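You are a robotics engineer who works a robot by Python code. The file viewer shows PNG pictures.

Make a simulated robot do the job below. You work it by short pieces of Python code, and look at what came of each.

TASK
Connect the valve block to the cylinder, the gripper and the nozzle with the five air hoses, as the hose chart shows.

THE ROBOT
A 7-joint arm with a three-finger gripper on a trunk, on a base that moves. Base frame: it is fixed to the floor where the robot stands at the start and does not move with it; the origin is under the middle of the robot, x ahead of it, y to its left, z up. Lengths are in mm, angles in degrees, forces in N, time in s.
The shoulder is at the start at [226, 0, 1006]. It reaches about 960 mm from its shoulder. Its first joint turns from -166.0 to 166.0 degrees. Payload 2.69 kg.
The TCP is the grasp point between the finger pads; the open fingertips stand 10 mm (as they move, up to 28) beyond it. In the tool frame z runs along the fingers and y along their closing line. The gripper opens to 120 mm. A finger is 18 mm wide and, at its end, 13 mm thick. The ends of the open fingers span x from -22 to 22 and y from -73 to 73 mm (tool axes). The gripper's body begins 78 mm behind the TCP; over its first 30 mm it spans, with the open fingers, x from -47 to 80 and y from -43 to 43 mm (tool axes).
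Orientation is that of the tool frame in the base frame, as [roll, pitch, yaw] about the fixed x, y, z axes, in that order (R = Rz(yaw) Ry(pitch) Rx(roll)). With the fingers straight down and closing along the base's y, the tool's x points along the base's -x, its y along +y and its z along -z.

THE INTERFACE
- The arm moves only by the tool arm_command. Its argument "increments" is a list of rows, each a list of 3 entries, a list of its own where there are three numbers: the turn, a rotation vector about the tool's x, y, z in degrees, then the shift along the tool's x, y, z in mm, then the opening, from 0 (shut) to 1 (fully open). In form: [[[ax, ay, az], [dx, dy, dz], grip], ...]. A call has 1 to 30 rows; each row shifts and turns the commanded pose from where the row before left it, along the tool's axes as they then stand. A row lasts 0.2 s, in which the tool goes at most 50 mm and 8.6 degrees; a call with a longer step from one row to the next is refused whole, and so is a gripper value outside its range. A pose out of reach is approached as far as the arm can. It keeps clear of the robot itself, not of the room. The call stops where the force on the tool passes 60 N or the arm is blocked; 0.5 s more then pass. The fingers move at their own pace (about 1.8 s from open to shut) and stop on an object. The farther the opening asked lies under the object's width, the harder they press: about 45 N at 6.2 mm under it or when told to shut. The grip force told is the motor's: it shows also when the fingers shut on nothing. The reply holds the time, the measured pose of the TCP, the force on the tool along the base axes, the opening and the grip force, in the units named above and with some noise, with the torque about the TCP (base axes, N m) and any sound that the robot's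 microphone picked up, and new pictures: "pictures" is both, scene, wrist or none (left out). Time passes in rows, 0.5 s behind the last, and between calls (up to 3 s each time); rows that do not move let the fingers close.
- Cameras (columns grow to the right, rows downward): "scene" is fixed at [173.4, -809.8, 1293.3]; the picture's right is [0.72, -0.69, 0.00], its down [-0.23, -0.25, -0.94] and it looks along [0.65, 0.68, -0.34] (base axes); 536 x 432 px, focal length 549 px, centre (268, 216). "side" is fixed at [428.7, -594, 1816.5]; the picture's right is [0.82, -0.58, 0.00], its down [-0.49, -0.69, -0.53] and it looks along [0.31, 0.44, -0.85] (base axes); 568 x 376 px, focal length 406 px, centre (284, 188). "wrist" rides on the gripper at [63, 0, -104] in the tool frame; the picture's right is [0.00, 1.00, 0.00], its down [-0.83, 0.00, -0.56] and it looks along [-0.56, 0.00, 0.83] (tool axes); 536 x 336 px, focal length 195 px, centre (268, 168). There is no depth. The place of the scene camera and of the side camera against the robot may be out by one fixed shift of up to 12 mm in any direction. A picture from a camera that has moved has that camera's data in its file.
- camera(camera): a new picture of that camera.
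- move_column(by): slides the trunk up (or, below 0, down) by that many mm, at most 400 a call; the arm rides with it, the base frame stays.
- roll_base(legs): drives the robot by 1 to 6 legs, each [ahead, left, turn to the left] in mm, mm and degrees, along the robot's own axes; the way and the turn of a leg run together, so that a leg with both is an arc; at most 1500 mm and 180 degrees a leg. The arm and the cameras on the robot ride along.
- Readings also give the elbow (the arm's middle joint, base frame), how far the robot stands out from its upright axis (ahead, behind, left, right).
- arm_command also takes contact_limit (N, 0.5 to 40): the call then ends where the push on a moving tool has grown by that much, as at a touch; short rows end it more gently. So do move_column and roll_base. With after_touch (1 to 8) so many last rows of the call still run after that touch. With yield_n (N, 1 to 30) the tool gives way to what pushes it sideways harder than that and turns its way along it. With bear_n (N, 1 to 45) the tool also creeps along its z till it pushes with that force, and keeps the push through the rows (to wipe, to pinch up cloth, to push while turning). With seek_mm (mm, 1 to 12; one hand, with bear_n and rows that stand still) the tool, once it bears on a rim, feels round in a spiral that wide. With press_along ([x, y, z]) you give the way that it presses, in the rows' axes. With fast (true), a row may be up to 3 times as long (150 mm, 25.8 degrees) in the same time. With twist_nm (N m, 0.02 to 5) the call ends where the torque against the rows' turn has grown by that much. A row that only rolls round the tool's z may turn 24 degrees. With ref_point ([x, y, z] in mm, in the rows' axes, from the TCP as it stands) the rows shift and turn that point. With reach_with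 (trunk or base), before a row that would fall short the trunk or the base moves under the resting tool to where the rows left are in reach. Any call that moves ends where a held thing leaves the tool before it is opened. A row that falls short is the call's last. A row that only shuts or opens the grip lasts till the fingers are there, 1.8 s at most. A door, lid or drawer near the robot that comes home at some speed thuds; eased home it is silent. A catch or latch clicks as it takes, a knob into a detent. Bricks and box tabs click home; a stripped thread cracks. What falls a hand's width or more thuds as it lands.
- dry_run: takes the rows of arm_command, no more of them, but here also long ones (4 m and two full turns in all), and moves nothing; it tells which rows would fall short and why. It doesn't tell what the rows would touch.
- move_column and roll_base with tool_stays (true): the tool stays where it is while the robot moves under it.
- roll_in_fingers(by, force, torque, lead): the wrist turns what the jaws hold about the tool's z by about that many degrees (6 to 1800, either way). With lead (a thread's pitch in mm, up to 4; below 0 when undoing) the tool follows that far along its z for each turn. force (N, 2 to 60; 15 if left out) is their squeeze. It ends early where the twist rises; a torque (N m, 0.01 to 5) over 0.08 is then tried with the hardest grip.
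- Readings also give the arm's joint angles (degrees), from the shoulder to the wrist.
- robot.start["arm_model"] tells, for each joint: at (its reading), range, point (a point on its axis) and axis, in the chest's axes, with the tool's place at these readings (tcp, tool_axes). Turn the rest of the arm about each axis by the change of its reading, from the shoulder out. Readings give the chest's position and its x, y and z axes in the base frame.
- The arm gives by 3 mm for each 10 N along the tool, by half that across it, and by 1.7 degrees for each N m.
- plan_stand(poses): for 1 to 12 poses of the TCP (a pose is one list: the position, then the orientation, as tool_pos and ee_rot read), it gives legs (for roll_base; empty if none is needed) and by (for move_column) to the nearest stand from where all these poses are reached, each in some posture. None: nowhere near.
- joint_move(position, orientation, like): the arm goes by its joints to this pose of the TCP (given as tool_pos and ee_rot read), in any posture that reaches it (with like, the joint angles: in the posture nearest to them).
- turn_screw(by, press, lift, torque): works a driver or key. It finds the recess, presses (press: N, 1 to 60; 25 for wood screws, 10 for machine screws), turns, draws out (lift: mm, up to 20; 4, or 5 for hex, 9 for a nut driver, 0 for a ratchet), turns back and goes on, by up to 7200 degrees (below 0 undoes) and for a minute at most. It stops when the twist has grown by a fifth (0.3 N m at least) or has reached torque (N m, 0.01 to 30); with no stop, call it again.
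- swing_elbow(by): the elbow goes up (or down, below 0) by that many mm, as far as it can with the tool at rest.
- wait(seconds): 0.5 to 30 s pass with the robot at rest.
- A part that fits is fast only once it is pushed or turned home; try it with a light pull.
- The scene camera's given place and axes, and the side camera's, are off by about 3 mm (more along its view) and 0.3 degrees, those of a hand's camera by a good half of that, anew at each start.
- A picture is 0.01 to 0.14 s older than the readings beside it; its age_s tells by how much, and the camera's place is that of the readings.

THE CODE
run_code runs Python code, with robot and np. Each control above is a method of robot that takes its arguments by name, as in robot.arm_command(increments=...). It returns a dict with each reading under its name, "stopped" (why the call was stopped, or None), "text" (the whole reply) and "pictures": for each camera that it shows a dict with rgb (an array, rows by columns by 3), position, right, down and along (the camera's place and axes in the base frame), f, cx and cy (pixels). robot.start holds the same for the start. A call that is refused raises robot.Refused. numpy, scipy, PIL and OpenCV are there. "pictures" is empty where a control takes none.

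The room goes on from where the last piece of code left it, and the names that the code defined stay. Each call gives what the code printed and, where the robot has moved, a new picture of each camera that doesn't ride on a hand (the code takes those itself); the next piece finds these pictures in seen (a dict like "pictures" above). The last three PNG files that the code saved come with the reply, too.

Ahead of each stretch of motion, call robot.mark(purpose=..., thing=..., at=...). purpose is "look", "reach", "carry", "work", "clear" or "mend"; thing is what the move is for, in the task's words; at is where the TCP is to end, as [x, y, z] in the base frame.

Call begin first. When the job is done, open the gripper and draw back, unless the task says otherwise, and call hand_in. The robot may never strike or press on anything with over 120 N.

Request:
begin()

```text
The code runs in /workdir/runs/start0.
time: 0.0
tool_pos: [325.4, -375.6, 999.5]
ee_rot: [179.9, 0.0, -180.0]
ft_force: [-0.3, -0.1, -0.5]
moment: [0.02, 0.0, 0.0]
opening: 119.8
grip_force: 0.1
joint angles: [12.3, 110.2, 66.0, 114.0, 61.2, 102.0, 46.3]
elbow: [543.4, -101.5, 1145.5]
trunk travel left (down, up): [-583.0, 30.0]
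robot x, y, heading: [1.2, -2.6, 0.1]
stands out: [619.0, 306.0, 306.0, 457.0]
chest position: [126.4, -1.0, 1005.5]
chest axes: [[1.0, 0.0, 0.0], [0.0, 1.0, 0.0], [0.0, 0.0, 1.0]]
at 0 s; pictures: scene, side
```

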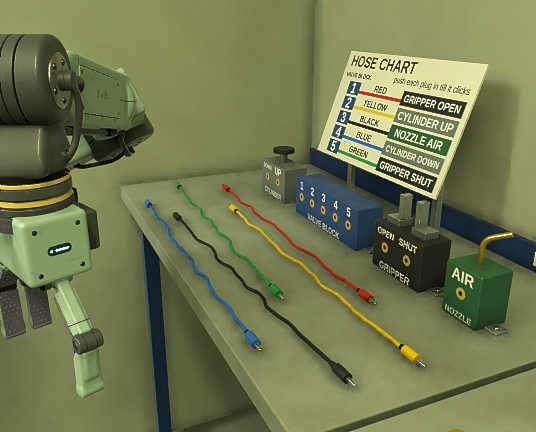

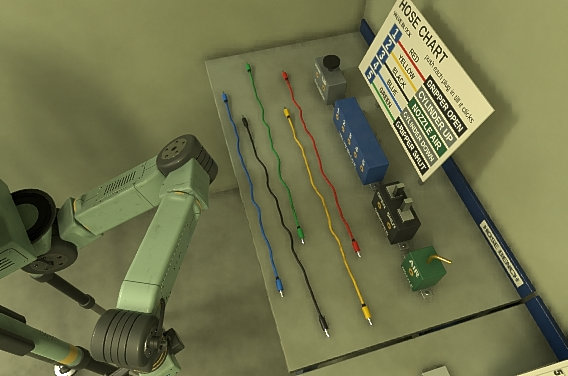

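```python
from PIL import Image
import cv2, json
print(robot.start.keys())
for k,v in robot.start.items():
    if k!='pictures': print(k, v)
P=robot.start['pictures']
for k,p in P.items():
    print(k,{a:b for a,b in p.items() if a!='rgb'})
def save(img,name,box=None,s=3):
    im=Image.fromarray(np.asarray(img).astype(np.uint8))
    if box: im=im.crop(box)
    im=im.resize((int(im.width*s),int(im.height*s)),Image.BICUBIC); im.save(name)
save(P['scene']['rgb'],'a.png',(240,30,536,350),4)
save(P['side']['rgb'],'b.png',(190,0,520,376),3.5)
w=robot.camera(camera='wrist')
print(w['text'])
save(w['pictures']['wrist']['rgb'],'c.png',None,2)
```

```text
dict_keys(['stopped', 'text', 'time', 'tool_pos', 'ee_rot', 'ft_force', 'moment', 'opening', 'grip_force', 'joint angles', 'elbow', 'trunk travel left (down, up)', 'robot x, y, heading', 'stands out', 'chest position', 'chest axes', 'pictures', 'arm_model'])
stopped None
text time: 0.0
tool_pos: [325.4, -375.6, 999.5]
ee_rot: [179.9, 0.0, -180.0]
ft_force: [-0.3, -0.1, -0.5]
moment: [0.02, 0.0, 0.0]
opening: 119.8
grip_force: 0.1
joint angles: [12.3, 110.2, 66.0, 114.0, 61.2, 102.0, 46.3]
elbow: [543.4, -101.5, 1145.5]
trunk travel left (down, up): [-583.0, 30.0]
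robot x, y, heading: [1.2, -2.6, 0.1]
stands out: [619.0, 306.0, 306.0, 457.0]
chest position: [126.4, -1.0, 1005.5]
chest axes: [[1.0, 0.0, 0.0], [0.0, 1.0, 0.0], [0.0, 0.0, 1.0]]
time 0.0
tool_pos [325.4, -375.6, 999.5]
ee_rot [179.9, 0.0, -180.0]
ft_force [-0.3, -0.1, -0.5]
moment [0.02, 0.0, 0.0]
opening 119.8
grip_force 0.1
joint angles [12.3, 110.2, 66.0, 114.0, 61.2, 102.0, 46.3]
elbow [543.4, -101.5, 1145.5]
trunk travel left (down, up) [-583.0, 30.0]
robot x, y, heading [1.2, -2.6, 0.1]
stands out [619.0, 306.0, 306.0, 457.0]
chest position [126.4, -1.0, 1005.5]
chest axes [[1.0, 0.0, 0.0], [0.0, 1.0, 0.0], [0.0, 0.0, 1.0]]
arm_model {'at': [12.28, 110.2, 66.01, 114.01, 61.22, 101.98, 46.31], 'range': [[-164.0, 164.0], [-66.0, 124.0], [-147.0, 147.0], [2.0, 147.0], [-164.0, 164.0], [-115.0, 115.0], [-172.0, 172.0]], 'point': [[100.0, 0.0, 100.0], [100.0, 0.0, 0.0], [199.0, -21.6, 37.3], [418.4, -102.3, 137.8], [365.3, -202.6, 178.4], [199.9, -375.7, 229.3], [199.8, -375.7, 159.3]], 'axis': [[0.0, 0.0, -1.0], [-0.2128, -0.9771, 0.0], [0.917, -0.1997, 0.3453], [0.2218, -0.4644, -0.8574], [-0.6759, -0.707, 0.2081], [0.7228, -0.6911, -0.0002], [-0.0005, -0.0002, -1.0]], 'slides': [False, False, False, False, False, False, False], 'tcp': [199.8, -375.7, -6.1], 'tool_axes': [[-1.0, 0.0005, 0.0005], [0.0005, 1.0, -0.0002], [-0.0005, -0.0002, -1.0]]}
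scene {'position': array([ 173.4, -809.8, 1293.3]), 'right': array([ 0.7246, -0.6892,  0.    ]), 'down': array([-0.2338, -0.2458, -0.9407]), 'along': array([ 0.6483,  0.6816, -0.3393]), 'f': 548.6, 'cx': 268.0, 'cy': 216.0, 'age_s': 0.107}
wrist {'position': array([ 263. , -377.6, 1104.7]), 'right': array([-4.5e-03,  1.0e+00,  1.0e-04]), 'down': array([0.8315, 0.0037, 0.5556]), 'along': array([ 0.5556,  0.0026, -0.8315]), 'f': 194.7, 'cx': 268.0, 'cy': 168.0, 'age_s': 0.022}
side {'position': array([ 428.7, -594. , 1816.5]), 'right': array([ 0.8166, -0.5772,  0.    ]), 'down': array([-0.4878, -0.69  , -0.5347]), 'along': array([ 0.3086,  0.4366, -0.8451]), 'f': 405.9, 'cx': 284.0, 'cy': 188.0, 'age_s': 0.105}
taken
at 0 s; pictures: a.png, b.png, c.png
```

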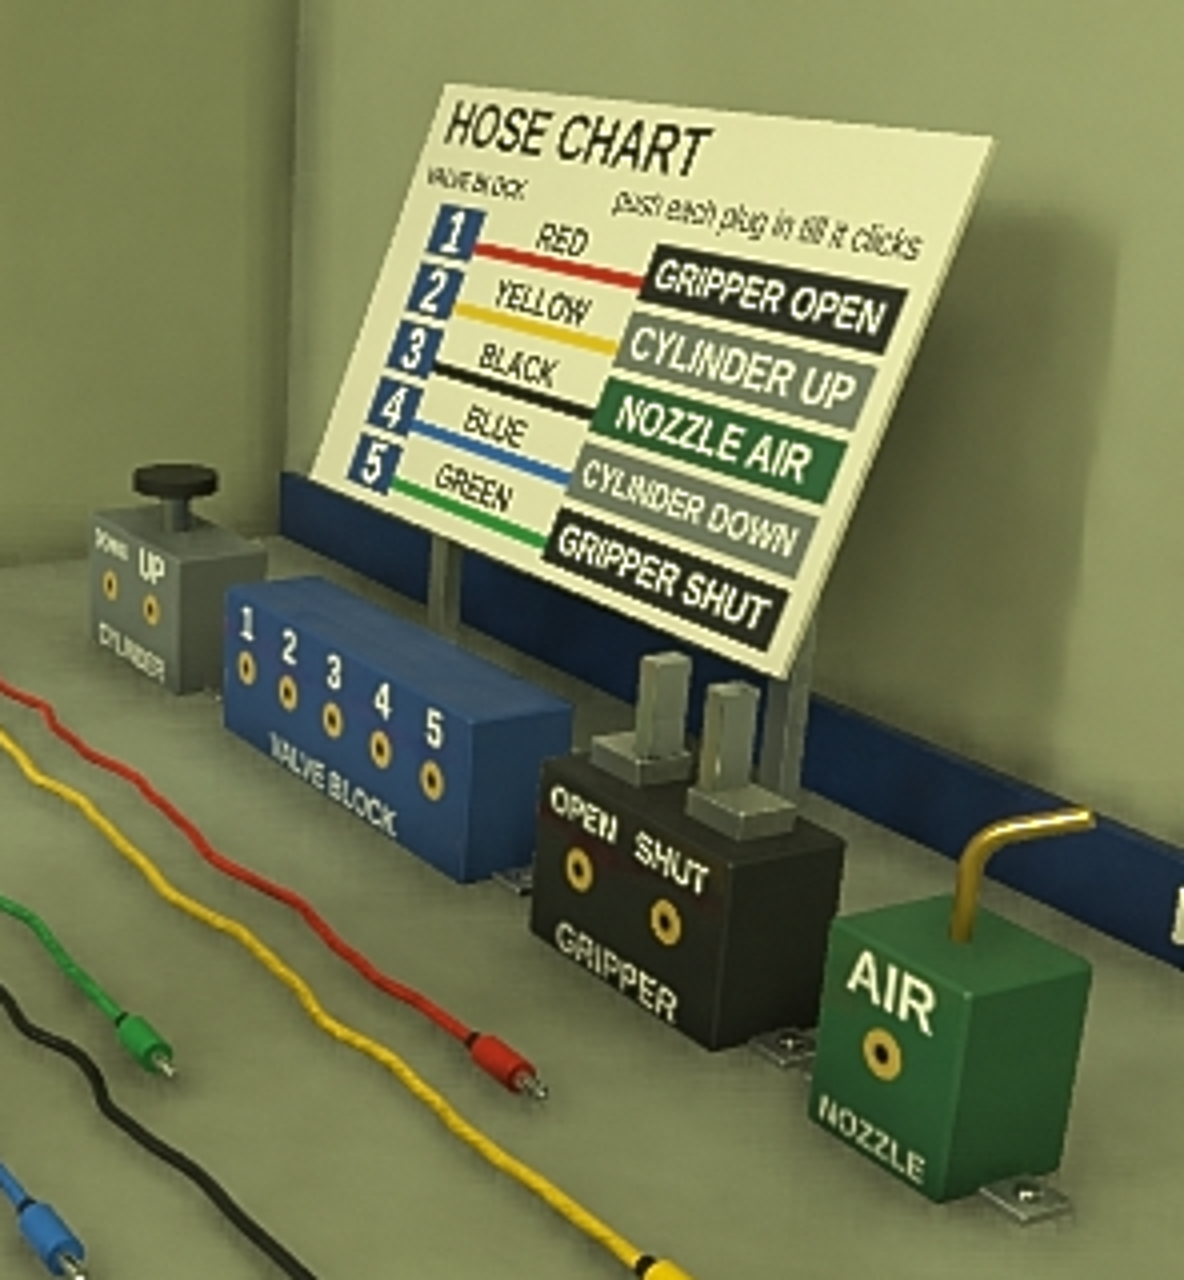

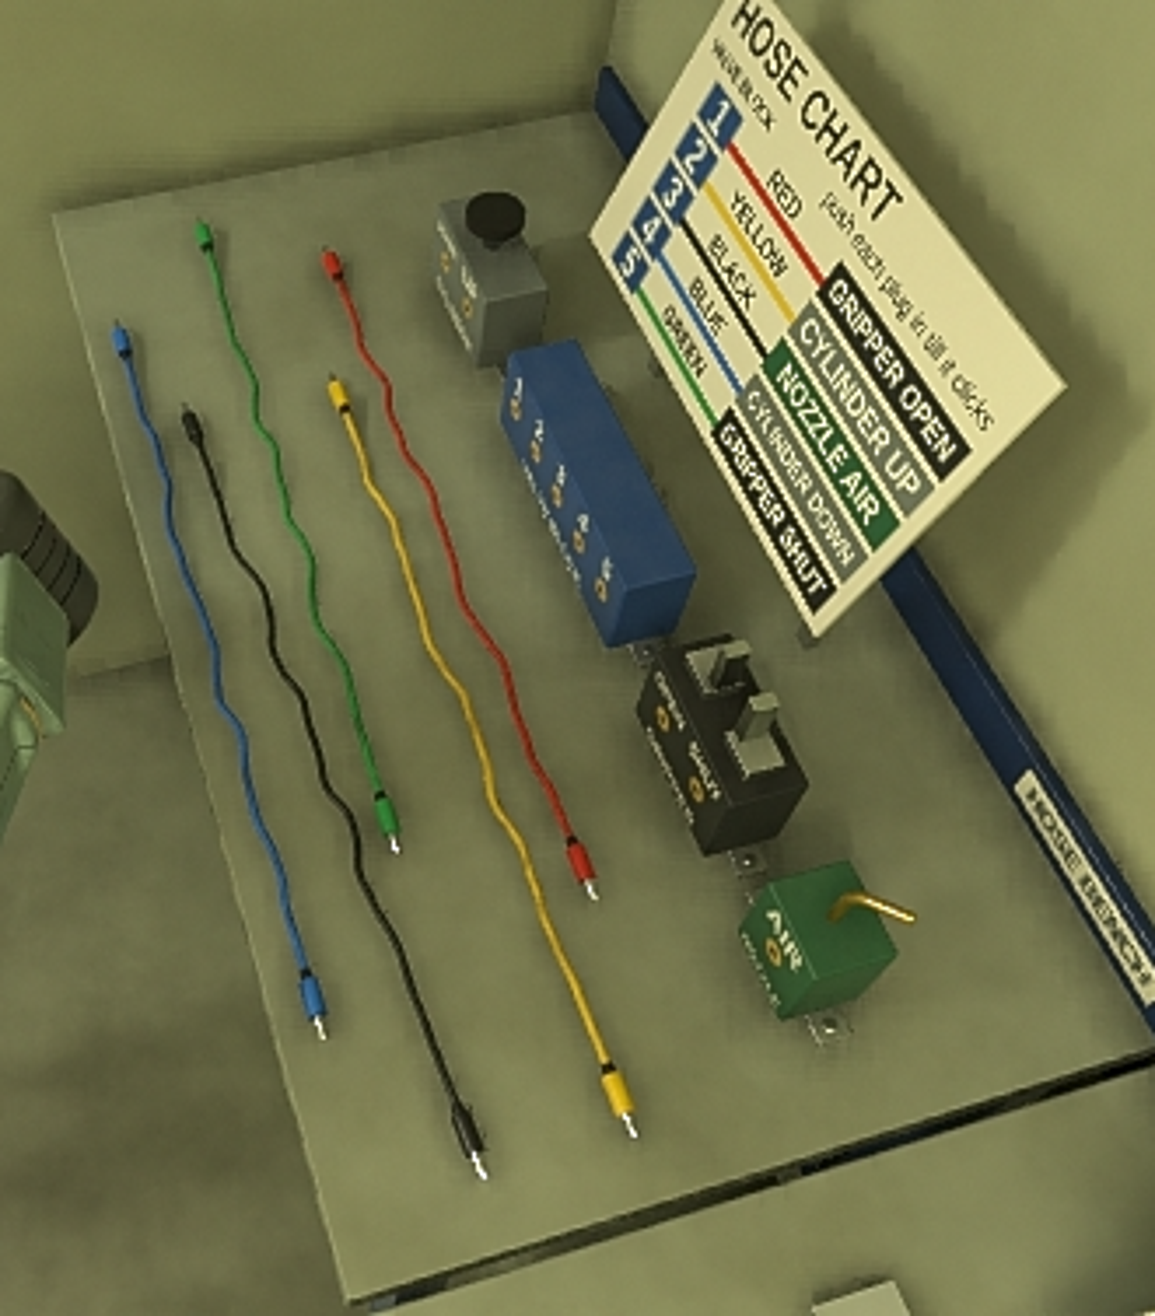

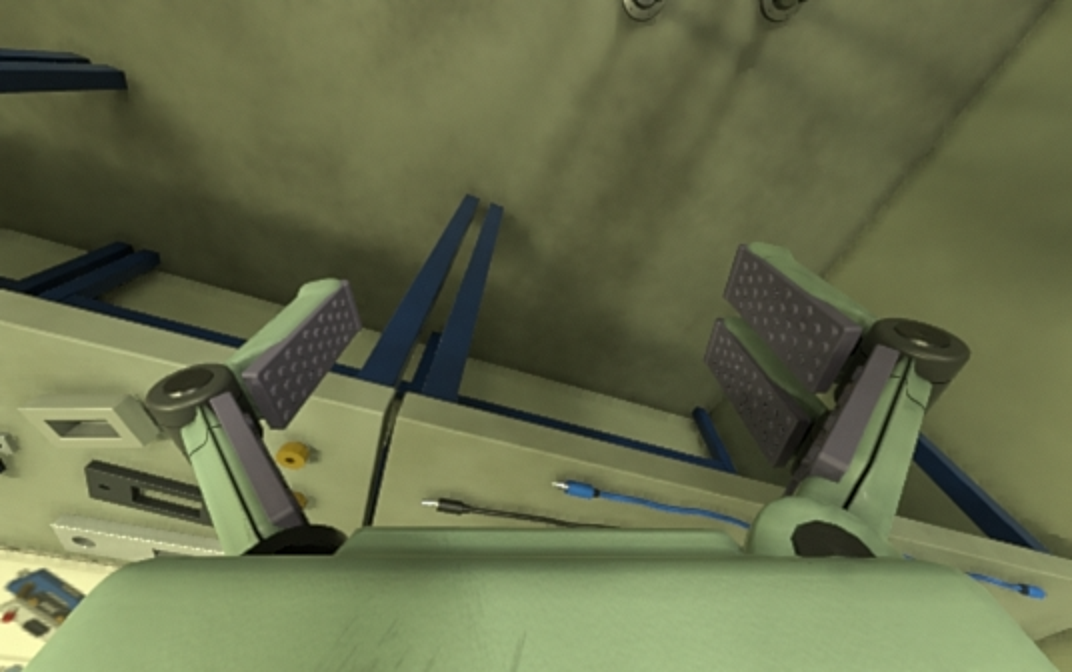

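```python
def grab(cam,n=1):
    ims=[]
    for i in range(n):
        p=robot.camera(camera=cam)['pictures'][cam]; ims.append(p['rgb'].astype(float))
    p=dict(p); p['rgb']=np.mean(ims,0).astype(np.uint8); return p
S0=grab('scene',6); D0=grab('side',6)
from PIL import ImageDraw
def zoom(p,box,s,name=None,pts=None,step=10):
    img=p['rgb'] if isinstance(p,dict) else p
    im=Image.fromarray(img).crop(box); im=im.resize((int(im.width*s),int(im.height*s)),Image.BICUBIC)
    d=ImageDraw.Draw(im)
    # continuous pixel coords: pixel i spans [i,i+1]
    for x in range((box[0]//step+1)*step,box[2],step):
        d.line([((x-box[0])*s,0),((x-box[0])*s,8)],fill=(255,255,255)); d.text(((x-box[0])*s+2,8),str(x),fill=(255,255,255))
    for y in range((box[1]//step+1)*step,box[3],step):
        d.line([(0,(y-box[1])*s),(8,(y-box[1])*s)],fill=(255,255,255)); d.text((10,(y-box[1])*s-5),str(y),fill=(255,255,255))
    if pts is not None:
        for q in pts:
            x,y=(q[0]-box[0])*s,(q[1]-box[1])*s
            d.line([(x-4,y),(x+4,y)],fill=(255,0,255)); d.line([(x,y-4),(x,y+4)],fill=(255,0,255))
    if name: im.save(name)
    return im
def ray(p,uv):
    d=p['along']+p['right']*(uv[0]-p['cx'])/p['f']+p['down']*(uv[1]-p['cy'])/p['f']
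    return np.array(p['position'],float),d/np.linalg.norm(d)
def proj(p,X):
    v=np.asarray(X,float)-p['position']; z=v@p['along']
    return np.stack([p['cx']+p['f']*(v@p['right'])/z,p['cy']+p['f']*(v@p['down'])/z],-1)
def tri(*obs):
    A=np.zeros((3,3));b=np.zeros(3)
    for p,uv in obs:
        o,d=ray(p,uv);M=np.eye(3)-np.outer(d,d);A+=M;b+=M@o
    X=np.linalg.solve(A,b)
    return X,[np.round(proj(p,X)-uv,2) for p,uv in obs]
def onz(p,uv,z):
    o,d=ray(p,uv);return o+d*(z-o[2])/d[2]
zoom(S0,(250,140,400,260),8,'a.png')
zoom(S0,(360,190,520,350),7,'b.png')
zoom(D0,(300,45,460,305),5,'c.png')
print(robot.camera(camera='side')['text'])
```

```text
taken
at 0 s; pictures: a.png, b.png, c.png
```

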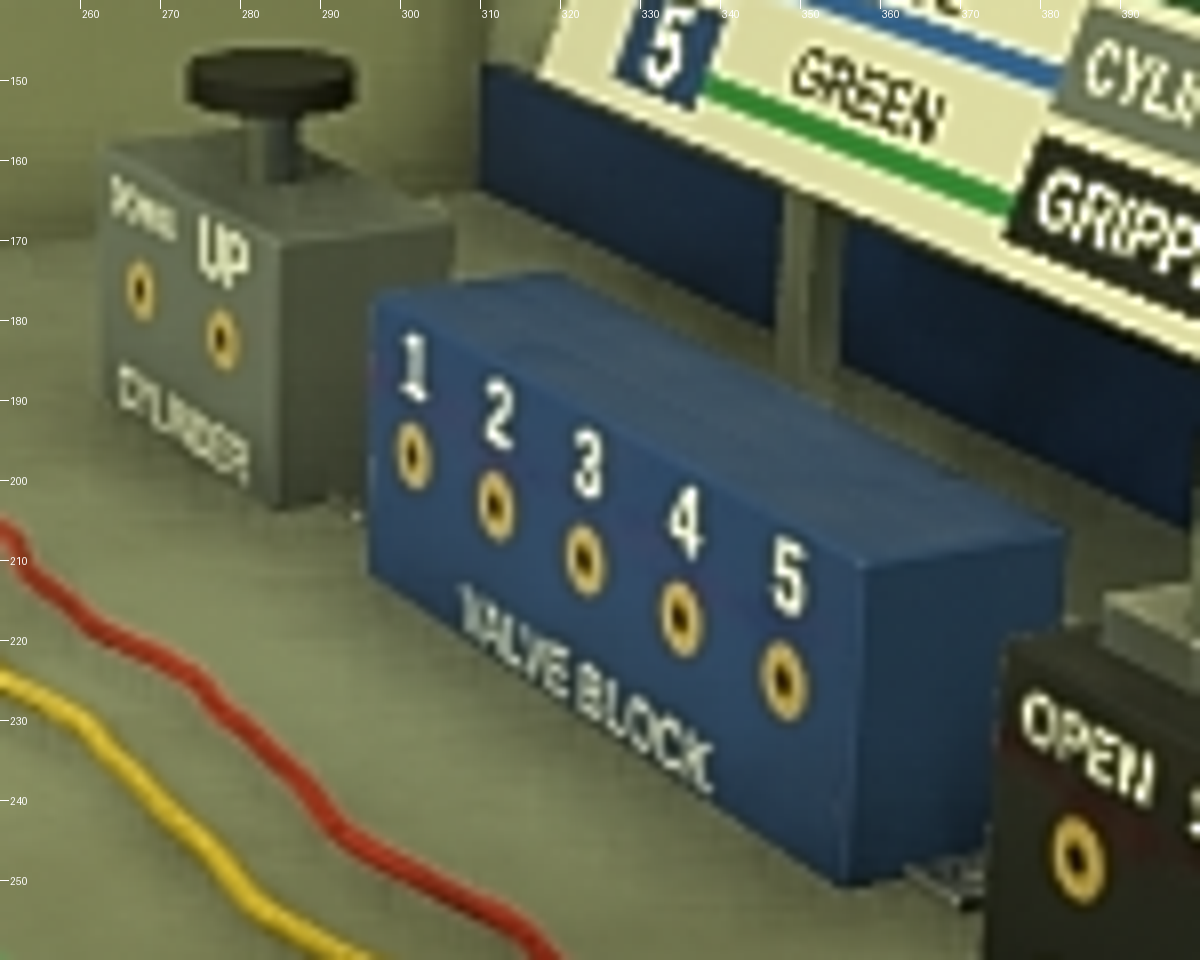

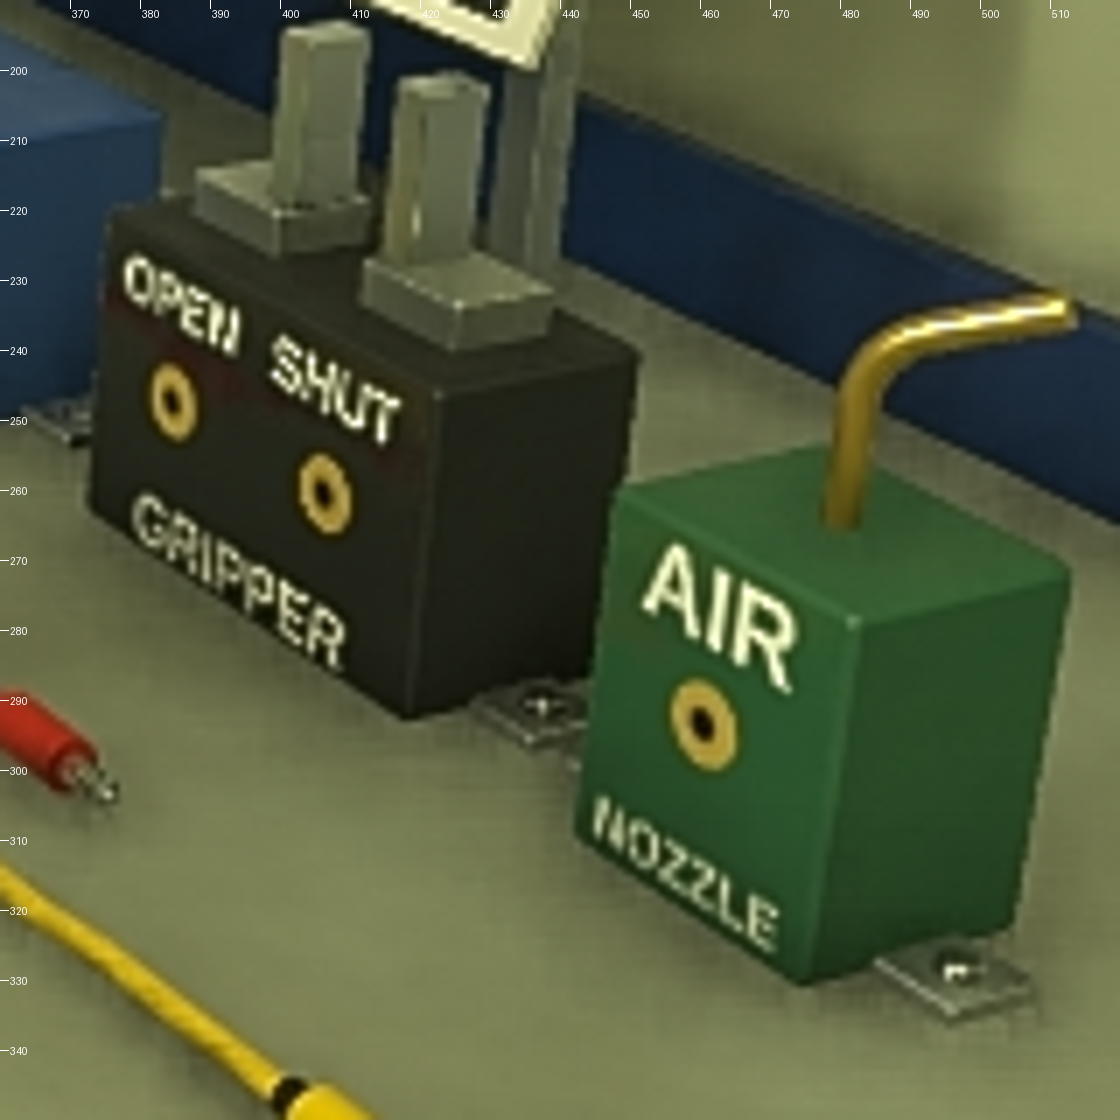

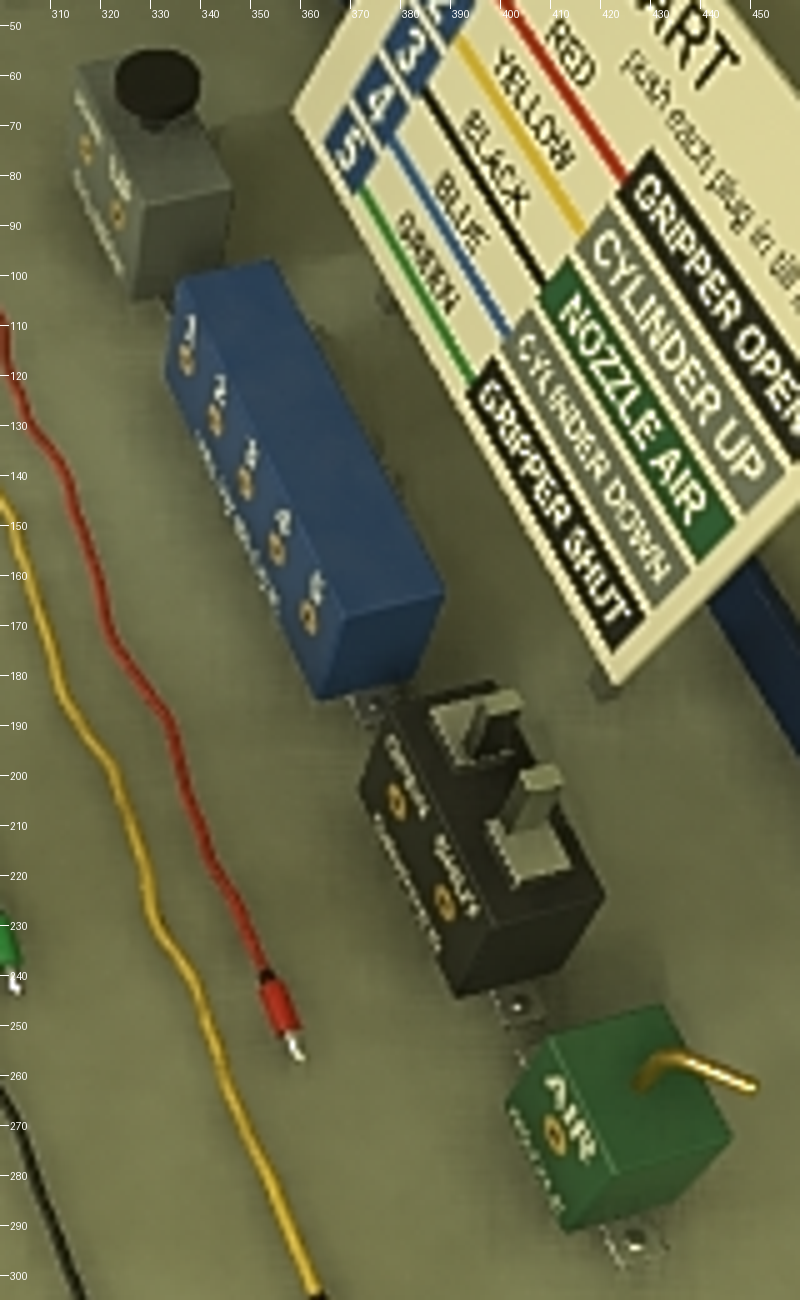

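```python
np.set_printoptions(precision=2,suppress=True,linewidth=150)
sa=lambda x,y:np.array([250+x/8,140+y/8]); sb=lambda x,y:np.array([360+x/7,190+y/7]); sc=lambda x,y:np.array([300+x/5,45+y/5])
pp={'DOWN':(sa(140,290),sc(86,149)),'UP':(sa(222,339),sc(117,215)),'1':(sa(413,455),sc(186,359)),'2':(sa(495,505),sc(215,420)),'3':(sa(585,560),sc(246,483)),'4':(sa(681,619),sc(277,549)),'5':(sa(783,681),sc(309,618)),'OPEN':(sb(173,401),sc(397,801)),'SHUT':(sb(324,493),sc(445,903)),'AIR':(sb(703,724),sc(555,1136))}
port0={}
for k,(a,b) in pp.items():
    X,r=tri((S0,a),(D0,b)); port0[k]=X; print(k,X,r)
for k,(a,b) in {'vb top fr':(sa(866,568),sc(343,616)),'vb bot fr':(sa(848,886),sc(318,699)),'vb top fl':(sa(376,300),sc(180,280)),'vb top br':(sa(1066,530),sc(444,592)),'noz top':(sb(853,622),sc(615,1171)),'noz bot':(sb(803,985),sc(568,1233)),'gr bot':(sb(410,719),sc(458,998)),'gr top':(sb(440,395),sc(497,930))}.items():
    print(k,*tri((S0,a),(D0,b)))
zoom(S0,(130,170,250,235),9,'a.png')
zoom(S0,(230,270,440,400),5.5,'b.png')
im1=zoom(D0,(210,55,310,135),7); im2=zoom(D0,(265,215,385,345),7)
im=Image.new('RGB',(im1.width+im2.width,im2.height)); im.paste(im1,(0,0)); im.paste(im2,(im1.width,0)); im.save('c.png')
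```

```text
DOWN [1088.08  154.89  919.93] [array([-0.33,  0.02]), array([0.26, 0.08])]
UP [1067.39   97.04  920.39] [array([-0.31,  0.02]), array([0.24, 0.08])]
1 [1027.54  -19.16  919.56] [array([-0.34,  0.02]), array([0.25, 0.08])]
2 [1011.17  -64.99  919.78] [array([-0.21,  0.03]), array([0.16, 0.06])]
3 [ 996.01 -110.34  919.23] [array([-0.12,  0.03]), array([0.09, 0.05])]
4 [ 980.15 -155.72  918.9 ] [array([-0.16,  0.03]), array([0.11, 0.06])]
5 [ 963.68 -201.2   919.15] [array([-0.15,  0.03]), array([0.1 , 0.05])]
OPEN [ 925.26 -313.14  918.82] [array([-0.15,  0.03]), array([0.09, 0.05])]
SHUT [ 905.   -370.    918.92] [array([-0.08,  0.04]), array([0.04, 0.04])]
AIR [ 863.56 -488.08  918.54] [array([-0.07,  0.03]), array([0.03, 0.03])]
vb top fr [ 957.43 -227.24  956.06] [array([-0.62,  0.02]), array([0.44, 0.13])]
vb bot fr [ 958.39 -226.79  875.25] [array([-0.59,  0.02]), array([0.4 , 0.13])]
vb top fl [1038.47    6.28  956.86] [array([-0.31,  0.02]), array([0.24, 0.08])]
vb top br [1009.14 -246.72  958.03] [array([-0.45,  0.03]), array([0.32, 0.11])]
noz top [ 855.53 -519.31  955.89] [array([-0.1 ,  0.03]), array([0.05, 0.04])]
noz bot [ 855.43 -520.55  874.44] [array([0.28, 0.05]), array([-0.17, -0.05])]
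gr bot [ 896.87 -402.48  874.92] [array([-0.24,  0.03]), array([0.14, 0.07])]
gr top [ 894.52 -403.72  957.3 ] [array([0.24, 0.04]), array([-0.16, -0.02])]
at 0 s; pictures: a.png, b.png, c.png
```

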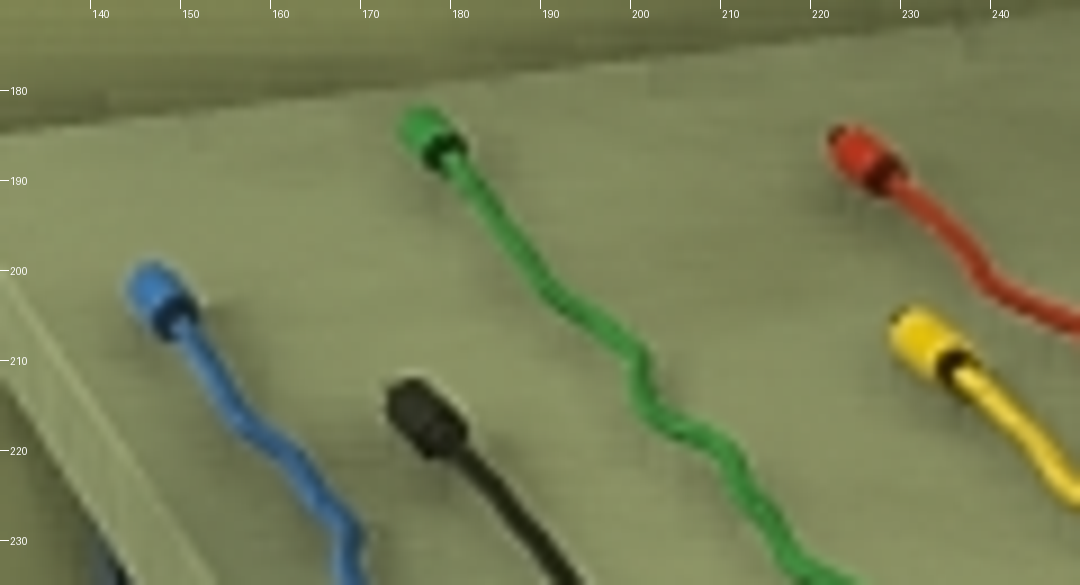

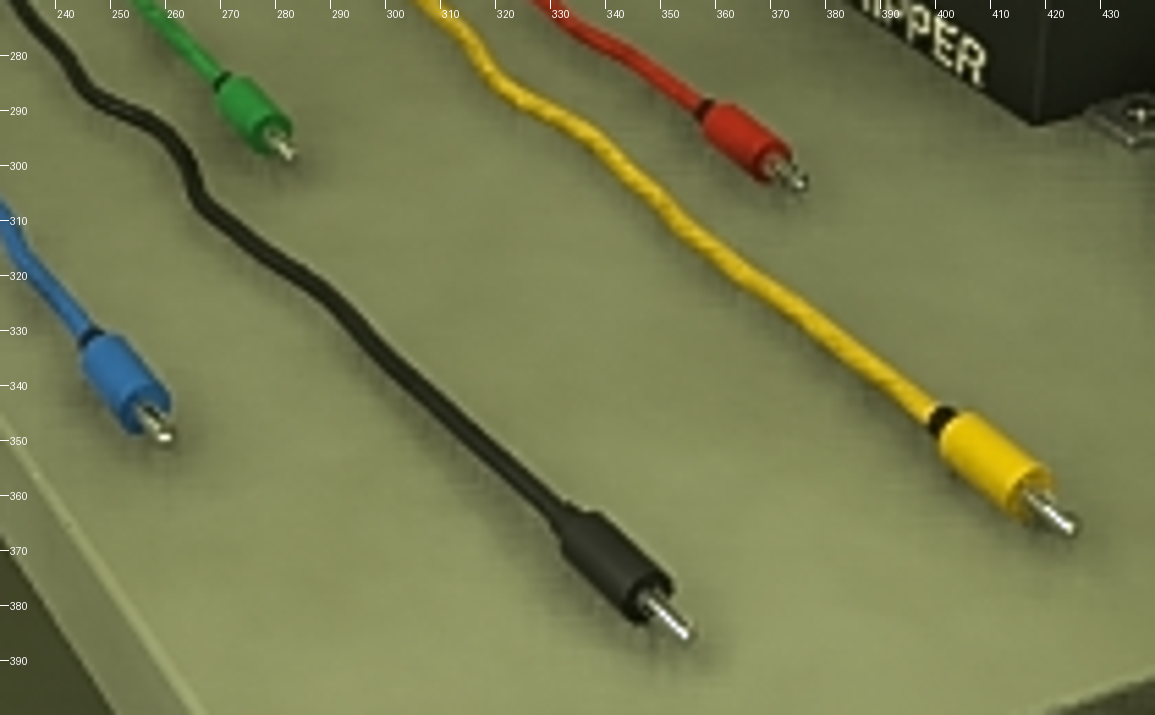

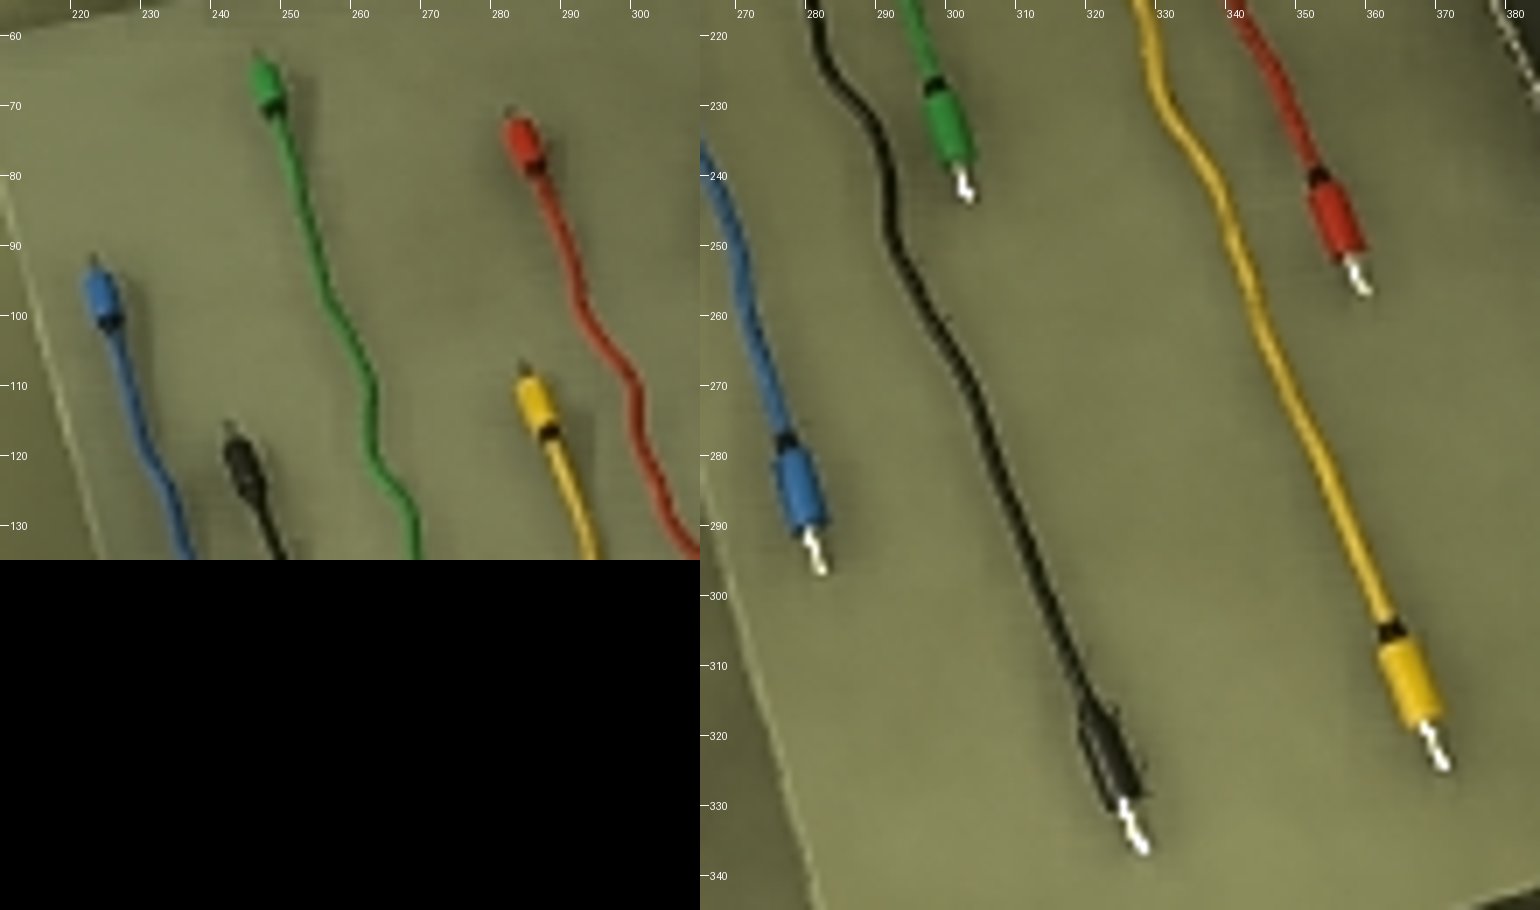

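```python
sa=lambda x,y:np.array([130+x/9,170+y/9]); sb=lambda x,y:np.array([230+x/5.5,270+y/5.5]); sc=lambda x,y:np.array([210+x/7,55+y/7]); sd=lambda x,y:np.array([265+(x-700)/7,215+y/7])
PP=np.array(list(port0.values()))
c=PP.mean(0); u_,s_,vt=np.linalg.svd(PP-c); V=vt[0]*np.sign(vt[0][1]); print(V)
V[2]=0;V/=np.linalg.norm(V); U=np.array([V[1],-V[0],0]); print(U,np.degrees(np.arctan2(U[1],U[0])))
O=port0['3'].copy(); O[2]=0
def toB(X): X=np.asarray(X,float); return np.stack([(X-O)@U,(X-O)@V,X[...,2]],-1)
def frB(b): b=np.asarray(b,float); return O+b[...,0:1]*U+b[...,1:2]*V+b[...,2:3]*np.array([0,0,1.])
for k in port0: print(k,toB(port0[k]))
pl={'blueL':(sa(159,297),sc(102,294)),'blackL':(sa(424,414),sc(243,464)),'greenL':(sa(430,135),sc(267,84)),'yellowL':(sa(929,345),sc(536,403)),'redL':(sa(864,157),sc(524,142)),
'blueR':(sb(126,385),sd(802,489)),'blackR':(sb(616,566),sd(1111,760)),'greenR':(sb(254,117),sd(949,130)),'yellowR':(sb(996,466),sd(1409,683)),'redR':(sb(746,143),sd(1337,220)),
'blueRtip':(sb(168,437),sd(823,574)),'blackRtip':(sb(690,637),sd(1146,853)),'greenRtip':(sb(291,156),sd(971,201)),'yellowRtip':(sb(1074,531),sd(1446,770)),'redRtip':(sb(805,184),sd(1367,295)),
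'yellowRfront':(sb(1030,494),sd(1424,722)),'yellowRcollar':(sb(942,420),sd(1391,630)),'blueRfront':(sb(147,411),sd(811,528)),'blueRcollar':(sb(92,340),sd(787,440))}
plug0={}
for k,(a,b) in pl.items():
    X,r=tri((S0,a),(D0,b)); plug0[k]=X; print(k,X,toB(X),r)
def topview(p,z,name=None,u=(-450,250),v=(-560,560),s=1.2):
    # picture: up = +u, left = +v
    vs=np.arange(v[1],v[0],-1/s); us=np.arange(u[1],u[0],-1/s)
    VV,UU=np.meshgrid(vs,us); X=frB(np.stack([UU,VV,np.full_like(UU,z)],-1))
    q=(proj(p,X)-0.5).astype(np.float32)
    im=cv2.remap(p['rgb'],q[...,0],q[...,1],cv2.INTER_CUBIC)
    im[((X-p['position'])@p['along'])<0]=0
    im=Image.fromarray(im); d=ImageDraw.Draw(im)
    st=50 if s<3 else 10
    for x in range(int(np.ceil(v[0]/st))*st,int(v[1]),st):
        d.line([((v[1]-x)*s,0),((v[1]-x)*s,8)],fill='white'); d.text(((v[1]-x)*s-8,9),str(x),fill='white')
    for y in range(int(np.ceil(u[0]/st))*st,int(u[1]),st):
        d.line([(0,(u[1]-y)*s),(8,(u[1]-y)*s)],fill='white'); d.text((10,(u[1]-y)*s-5),str(y),fill='white')
    if name: im.save(name)
    return im
topview(D0,880,'a.png')
# chart corners
for k,(a,b) in {'chart bl':((240+312/4,30+478/4),(190+590/3.5,236/3.5)),'chart br':((240+783/4,30+680/4),(190+816/3.5,638/3.5)),'chart tr':((240+995/4,30+137/4),(190+1066/3.5,385/3.5))}.items():
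    X,r=tri((S0,a),(D0,b)); print(k,X,toB(X),r)
print('robot',toB([0,0,0]),'shoulder',toB([226,0,1006]),'tcp',toB(robot.start['tool_pos']))
```

```text
[0.33 0.94 0.  ]
[ 0.94 -0.33  0.  ] -19.217678222612513
DOWN [ -0.36 280.75 919.93]
UP [ -0.86 219.32 920.39]
1 [ -0.24  96.48 919.56]
2 [ -0.61  47.81 919.78]
3 [  0.     0.   919.23]
4 [ -0.04 -48.07 918.9 ]
5 [ -0.62 -96.44 919.15]
OPEN [  -0.05 -214.78  918.82]
SHUT [  -0.47 -275.15  918.92]
AIR [  -0.74 -400.28  918.54]
blueL [813.05 275.14 883.38] [-299.64  303.78  883.38] [array([-0.24,  0.01]), array([0.18, 0.06])]
blackL [810.89 151.93 883.55] [-261.13  186.73  883.55] [array([-0.36,  0.  ]), array([0.26, 0.07])]
greenL [948.69 348.11 884.  ] [-195.58  417.33  884.  ] [array([-0.37, -0.  ]), array([0.29, 0.08])]
yellowL [935.57 108.26 882.65] [-129.02  186.53  882.65] [array([-0.28,  0.02]), array([0.21, 0.07])]
redL [1026.16  244.77  883.83] [-88.42 345.25 883.83] [array([-0.35,  0.01]), array([0.28, 0.08])]
blueR [ 605.3  -325.83  879.13] [-298.01 -332.08  879.13] [array([0.03, 0.04]), array([-0.03,  0.02])]
blackR [ 635.26 -457.13  879.51] [-226.5  -446.21  879.51] [array([-0.12,  0.03]), array([0.05, 0.03])]
greenR [ 726.03 -247.23  880.29] [-209.87 -218.13  880.29] [array([-0.27,  0.02]), array([0.16, 0.06])]
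yellowR [ 730.12 -494.5   880.06] [-124.63 -450.27  880.06] [array([-0.52,  0.  ]), array([0.27, 0.12])]
redR [ 818.2  -355.6   879.77] [ -87.17 -290.12  879.77] [array([-0.18,  0.03]), array([0.1 , 0.05])]
blueRtip [ 593.36 -354.6   883.29] [-299.81 -363.18  883.29] [array([0.29, 0.05]), array([-0.17, -0.01])]
blackRtip [ 625.86 -485.91  880.94] [-225.9  -476.48  880.94] [array([0.31, 0.06]), array([-0.18, -0.04])]
greenRtip [ 714.67 -274.69  882.42] [-211.57 -247.8   882.42] [array([0.11, 0.04]), array([-0.07,  0.01])]
yellowRtip [ 720.99 -521.72  880.15] [-124.28 -478.98  880.15] [array([-0.01,  0.03]), array([-0.01,  0.01])]
redRtip [ 807.15 -384.02  882.04] [ -88.25 -320.6   882.04] [array([-0.18,  0.03]), array([0.1 , 0.05])]
yellowRfront [ 725.53 -506.69  880.5 ] [-124.94 -463.29  880.5 ] [array([-0.43,  0.01]), array([0.21, 0.1 ])]
yellowRcollar [ 735.44 -477.25  882.08] [-125.28 -432.23  882.08] [array([0.44, 0.06]), array([-0.25, -0.07])]
blueRfront [ 599.98 -339.09  880.28] [-298.66 -346.36  880.28] [array([-0.12,  0.03]), array([0.06, 0.03])]
blueRcollar [ 609.76 -309.24  882.62] [-299.25 -314.95  882.62] [array([0.58, 0.07]), array([-0.34, -0.03])]
chart bl [1150.31   44.81  996.78] [ 94.63 197.29 996.78] [array([-0.46,  0.02]), array([0.38, 0.1 ])]
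chart br [1013.73 -350.71  994.15] [  95.86 -221.14  994.15] [array([-0.46,  0.04]), array([0.32, 0.12])]
chart tr [1091.51 -377.84 1220.96] [ 178.23 -221.16 1220.96] [array([-0.18,  0.06]), array([0.16, 0.06])]
robot [-976.82 -223.65    0.  ] shoulder [-763.42 -149.26 1006.  ] tcp [-545.93 -471.21  999.5 ]
at 0 s; pictures: a.png
```

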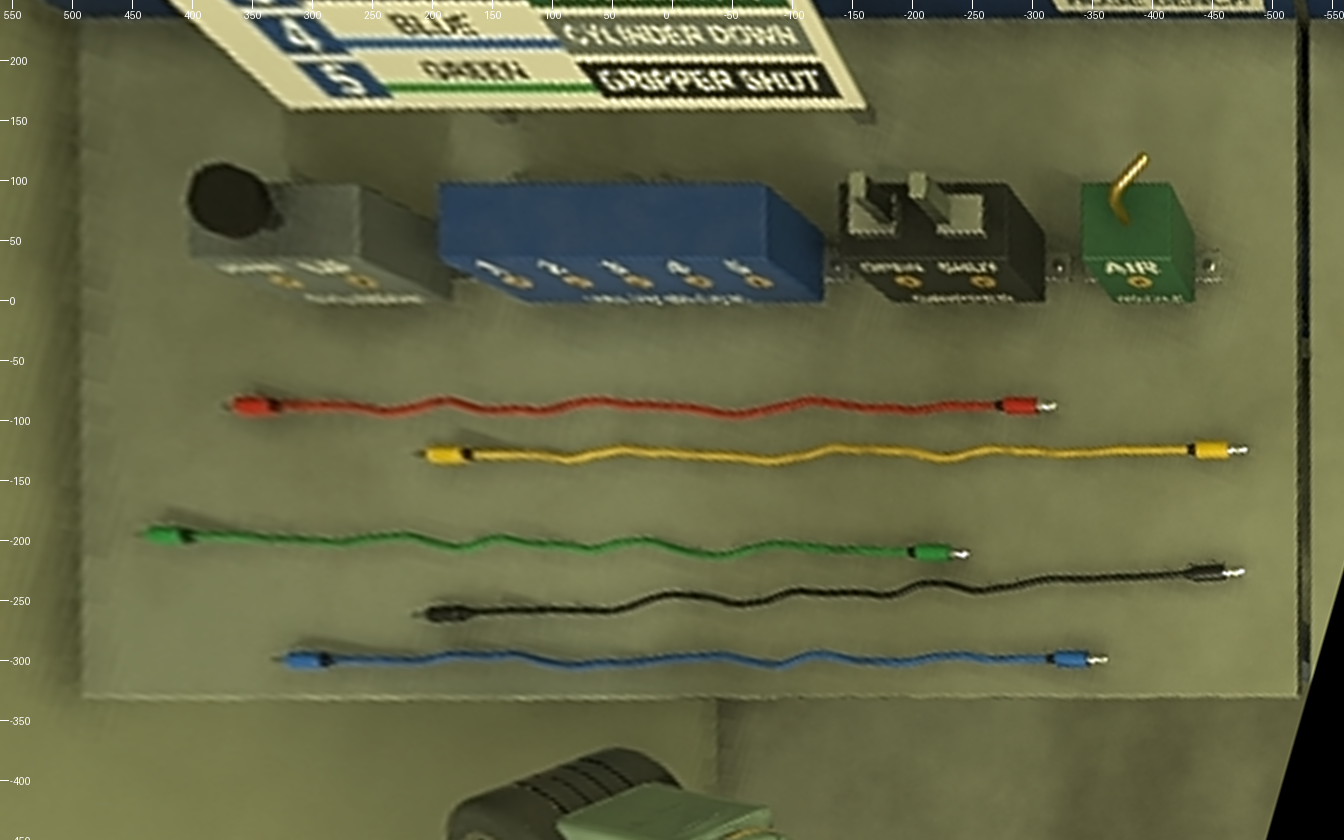

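```python
from scipy.spatial.transform import Rotation as Rot, Slerp
from scipy.optimize import least_squares
for i in range(4):
    w=robot.camera(camera='wrist'); p=w['pictures']['wrist']; print(list(w.keys()),p['position'],np.round(p['right'],4).tolist(),np.round(p['along'],4).tolist())
W0=grab('wrist',4)
AM=robot.start['arm_model']
def fk(q):
    T=np.eye(4); pts=[]
    for i in range(7):
        a=np.array(AM['axis'][i]);a/=np.linalg.norm(a);pt=np.array(AM['point'][i])
        pts.append(T[:3,:3]@pt+T[:3,3])
        R=Rot.from_rotvec(a*np.radians(q[i]-AM['at'][i])).as_matrix()
        M=np.eye(4);M[:3,:3]=R;M[:3,3]=pt-R@pt;T=T@M
    return T[:3,:3]@np.array(AM['tcp'])+T[:3,3],T[:3,:3]@np.array(AM['tool_axes']).T,np.array(pts)
H0=np.degrees(np.arctan2(U[1],U[0]))
def Rtool(h,tilt=0):
    # h: heading of tool -x, against U
    return Rot.from_euler('z',H0+h,degrees=True).as_matrix()@Rot.from_euler('y',-tilt,degrees=True).as_matrix()@np.diag([-1.,1,-1])
def eul(R): return Rot.from_matrix(R).as_euler('xyz',degrees=True)
rng=np.array(AM['range'])
def ik(X,R,q0,chest,wq=0.02):
    def f(q):
        p,Rr,_=fk(q)
        return np.r_[p+chest-X,5*np.degrees(Rot.from_matrix(Rr@R.T).as_rotvec()),wq*(q-q0)]
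    s=least_squares(f,np.clip(q0,rng[:,0]+1,rng[:,1]-1),bounds=(rng[:,0],rng[:,1]))
    return s.x,np.abs(s.fun[:6]).max()
q_s=np.array(AM['at']); qf=q_s.copy(); qf[4]-=180; qf[5]*=-1; qf[6]-=180
print(fk(qf)[:2])
chest=np.array([126.4+240,0,1005.5])
jobs=[('redR','OPEN'),('redL','1'),('yellowL','UP'),('yellowR','2'),('greenR','SHUT'),('greenL','5'),('blackL','3'),('blackR','AIR'),('blueR','4'),('blueL','DOWN')]
qn=qf.copy(); qn[6]=-30; qn[0]=0
for a,b in jobs:
    q,e=ik(plug0[a]+[0,0,22],Rtool(90 if a[-1]=='L' else -90),qn,chest); print(a,q.round(),round(e,2),toB(fk(q)[2][3]+chest).round())
    q,e=ik(port0[b]-23*U+[0,0,22],Rtool(0),qn,chest); print(b,q.round(),round(e,2),toB(fk(q)[2][3]+chest).round())
print('wall',toB(onz(D0,(215,193),0)),toB(onz(D0,(237,188),0)))
print('jaw',[toB(tri((S0,a),(D0,b))[0]) for a,b in [((406.3,194.3),(399.8,185)),((423.3,202),(408.5,200.3)),((284,148.3),(331.3,61.3)),((512.5,234.3),(451,262.3))]])
poses=[list(plug0[a]+[0,0,22])+list(eul(Rtool(90 if a[-1]=='L' else -90))) for a in ['redL','greenL','yellowR','blackR','blueR','blackL']]+[list(port0[b]-23*U+[0,0,22])+list(eul(Rtool(0))) for b in ['DOWN','3','AIR']]
print(robot.plan_stand(poses=[[float(x) for x in p] for p in poses])['text'])
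zoom(W0,(190,220,400,280),6,'a.png',pts=proj(W0,np.array([plug0[k] for k in ['blueR','blueRtip','blueRcollar','blackR','blackRtip']])))
```

```text
['stopped', 'text', 'taken', 'pictures'] [ 263.  -377.6 1104.7] [-0.0045, 1.0, 0.0001] [0.5556, 0.0026, -0.8315]
['stopped', 'text', 'taken', 'pictures'] [ 263.  -377.6 1104.7] [-0.0045, 1.0, 0.0001] [0.5556, 0.0026, -0.8315]
['stopped', 'text', 'taken', 'pictures'] [ 263.  -377.6 1104.7] [-0.0045, 1.0, 0.0001] [0.5556, 0.0026, -0.8315]
['stopped', 'text', 'taken', 'pictures'] [ 263.  -377.6 1104.7] [-0.0045, 1.0, 0.0001] [0.5556, 0.0026, -0.8315]
(array([ 199.84, -375.65,   -6.03]), array([[-1.,  0., -0.],
       [ 0.,  1., -0.],
       [ 0., -0., -1.]]))
redR [  -6.  100.   79.  100. -102.  -99.   13.] 0.0 [-201.   47. 1075.]
OPEN [ -12.  108.   83.   90. -108.  -97.  -61.] 0.0 [-227.   78. 1121.]
redL [ -60.  105.   89.   71. -103.  -96.  -83.] 0.0 [-438.  266. 1097.]
1 [ -44.  103.   78.   88. -103. -102.  -27.] 0.0 [-351.  227. 1095.]
yellowL [ -68.  111.   87.  104. -112.  -88. -107.] 0.01 [-483.  262. 1139.]
UP [ -49.  103.   80.   75. -101. -103.   -9.] 0.0 [-375.  241. 1093.]
yellowR [  18.  102.   83.   86. -101.  -98.    4.] 0.01 [-184.  -98. 1083.]
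2 [ -41.  104.   78.   91. -104. -101.  -34.] 0.0 [-334.  215. 1098.]
greenR [ -21.   96.   70.  127. -107. -101.   -0.] 0.0 [-241.  133. 1056.]
SHUT [  -4.  108.   84.   85. -108.  -97.  -64.] 0.0 [-209.   31. 1121.]
greenL [ -75.  104.   87.   76. -103.  -96.  -73.] 0.0 [-527.  281. 1094.]
5 [ -27.  106.   80.   94. -107.  -99.  -51.] 0.0 [-275.  156. 1112.]
blackL [ -89.  106.   76.  124. -111.  -92. -108.] 0.01 [-613.  267. 1113.]
3 [ -37.  104.   78.   93. -105. -100.  -40.] 0.0 [-316.  199. 1102.]
blackR [  17.  103.   81.  103. -104.  -96.  -12.] 0.0 [-185.  -90. 1090.]
AIR [  16.  107.   87.   69. -105.  -99.  -67.] 0.01 [-191.  -86. 1113.]
blueR [   0.  102.   73.  128. -110.  -95.  -22.] 0.0 [-194.   12. 1091.]
4 [ -33.  105.   79.   94. -106.  -99.  -45.] 0.0 [-295.  180. 1107.]
blueL [ -96.  101.   77.  112. -105.  -98.  -89.] 0.01 [-654.  263. 1083.]
DOWN [ -49.  104.   82.   65.  -99. -102.    1.] 0.01 [-373.  240. 1094.]
wall [-416.08  531.33    0.  ] [-298.24  529.81    0.  ]
jaw [array([  28.51, -223.26, 1014.  ]), array([  29.92, -266.4 , 1013.19]), array([ 26.94, 245.09, 996.2 ]), array([  50.32, -429.33, 1012.76])]
legs: [[375.0, 0.0, 0.0]]
by: 0.0
at 0 s; pictures: scene, side, a.png
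```

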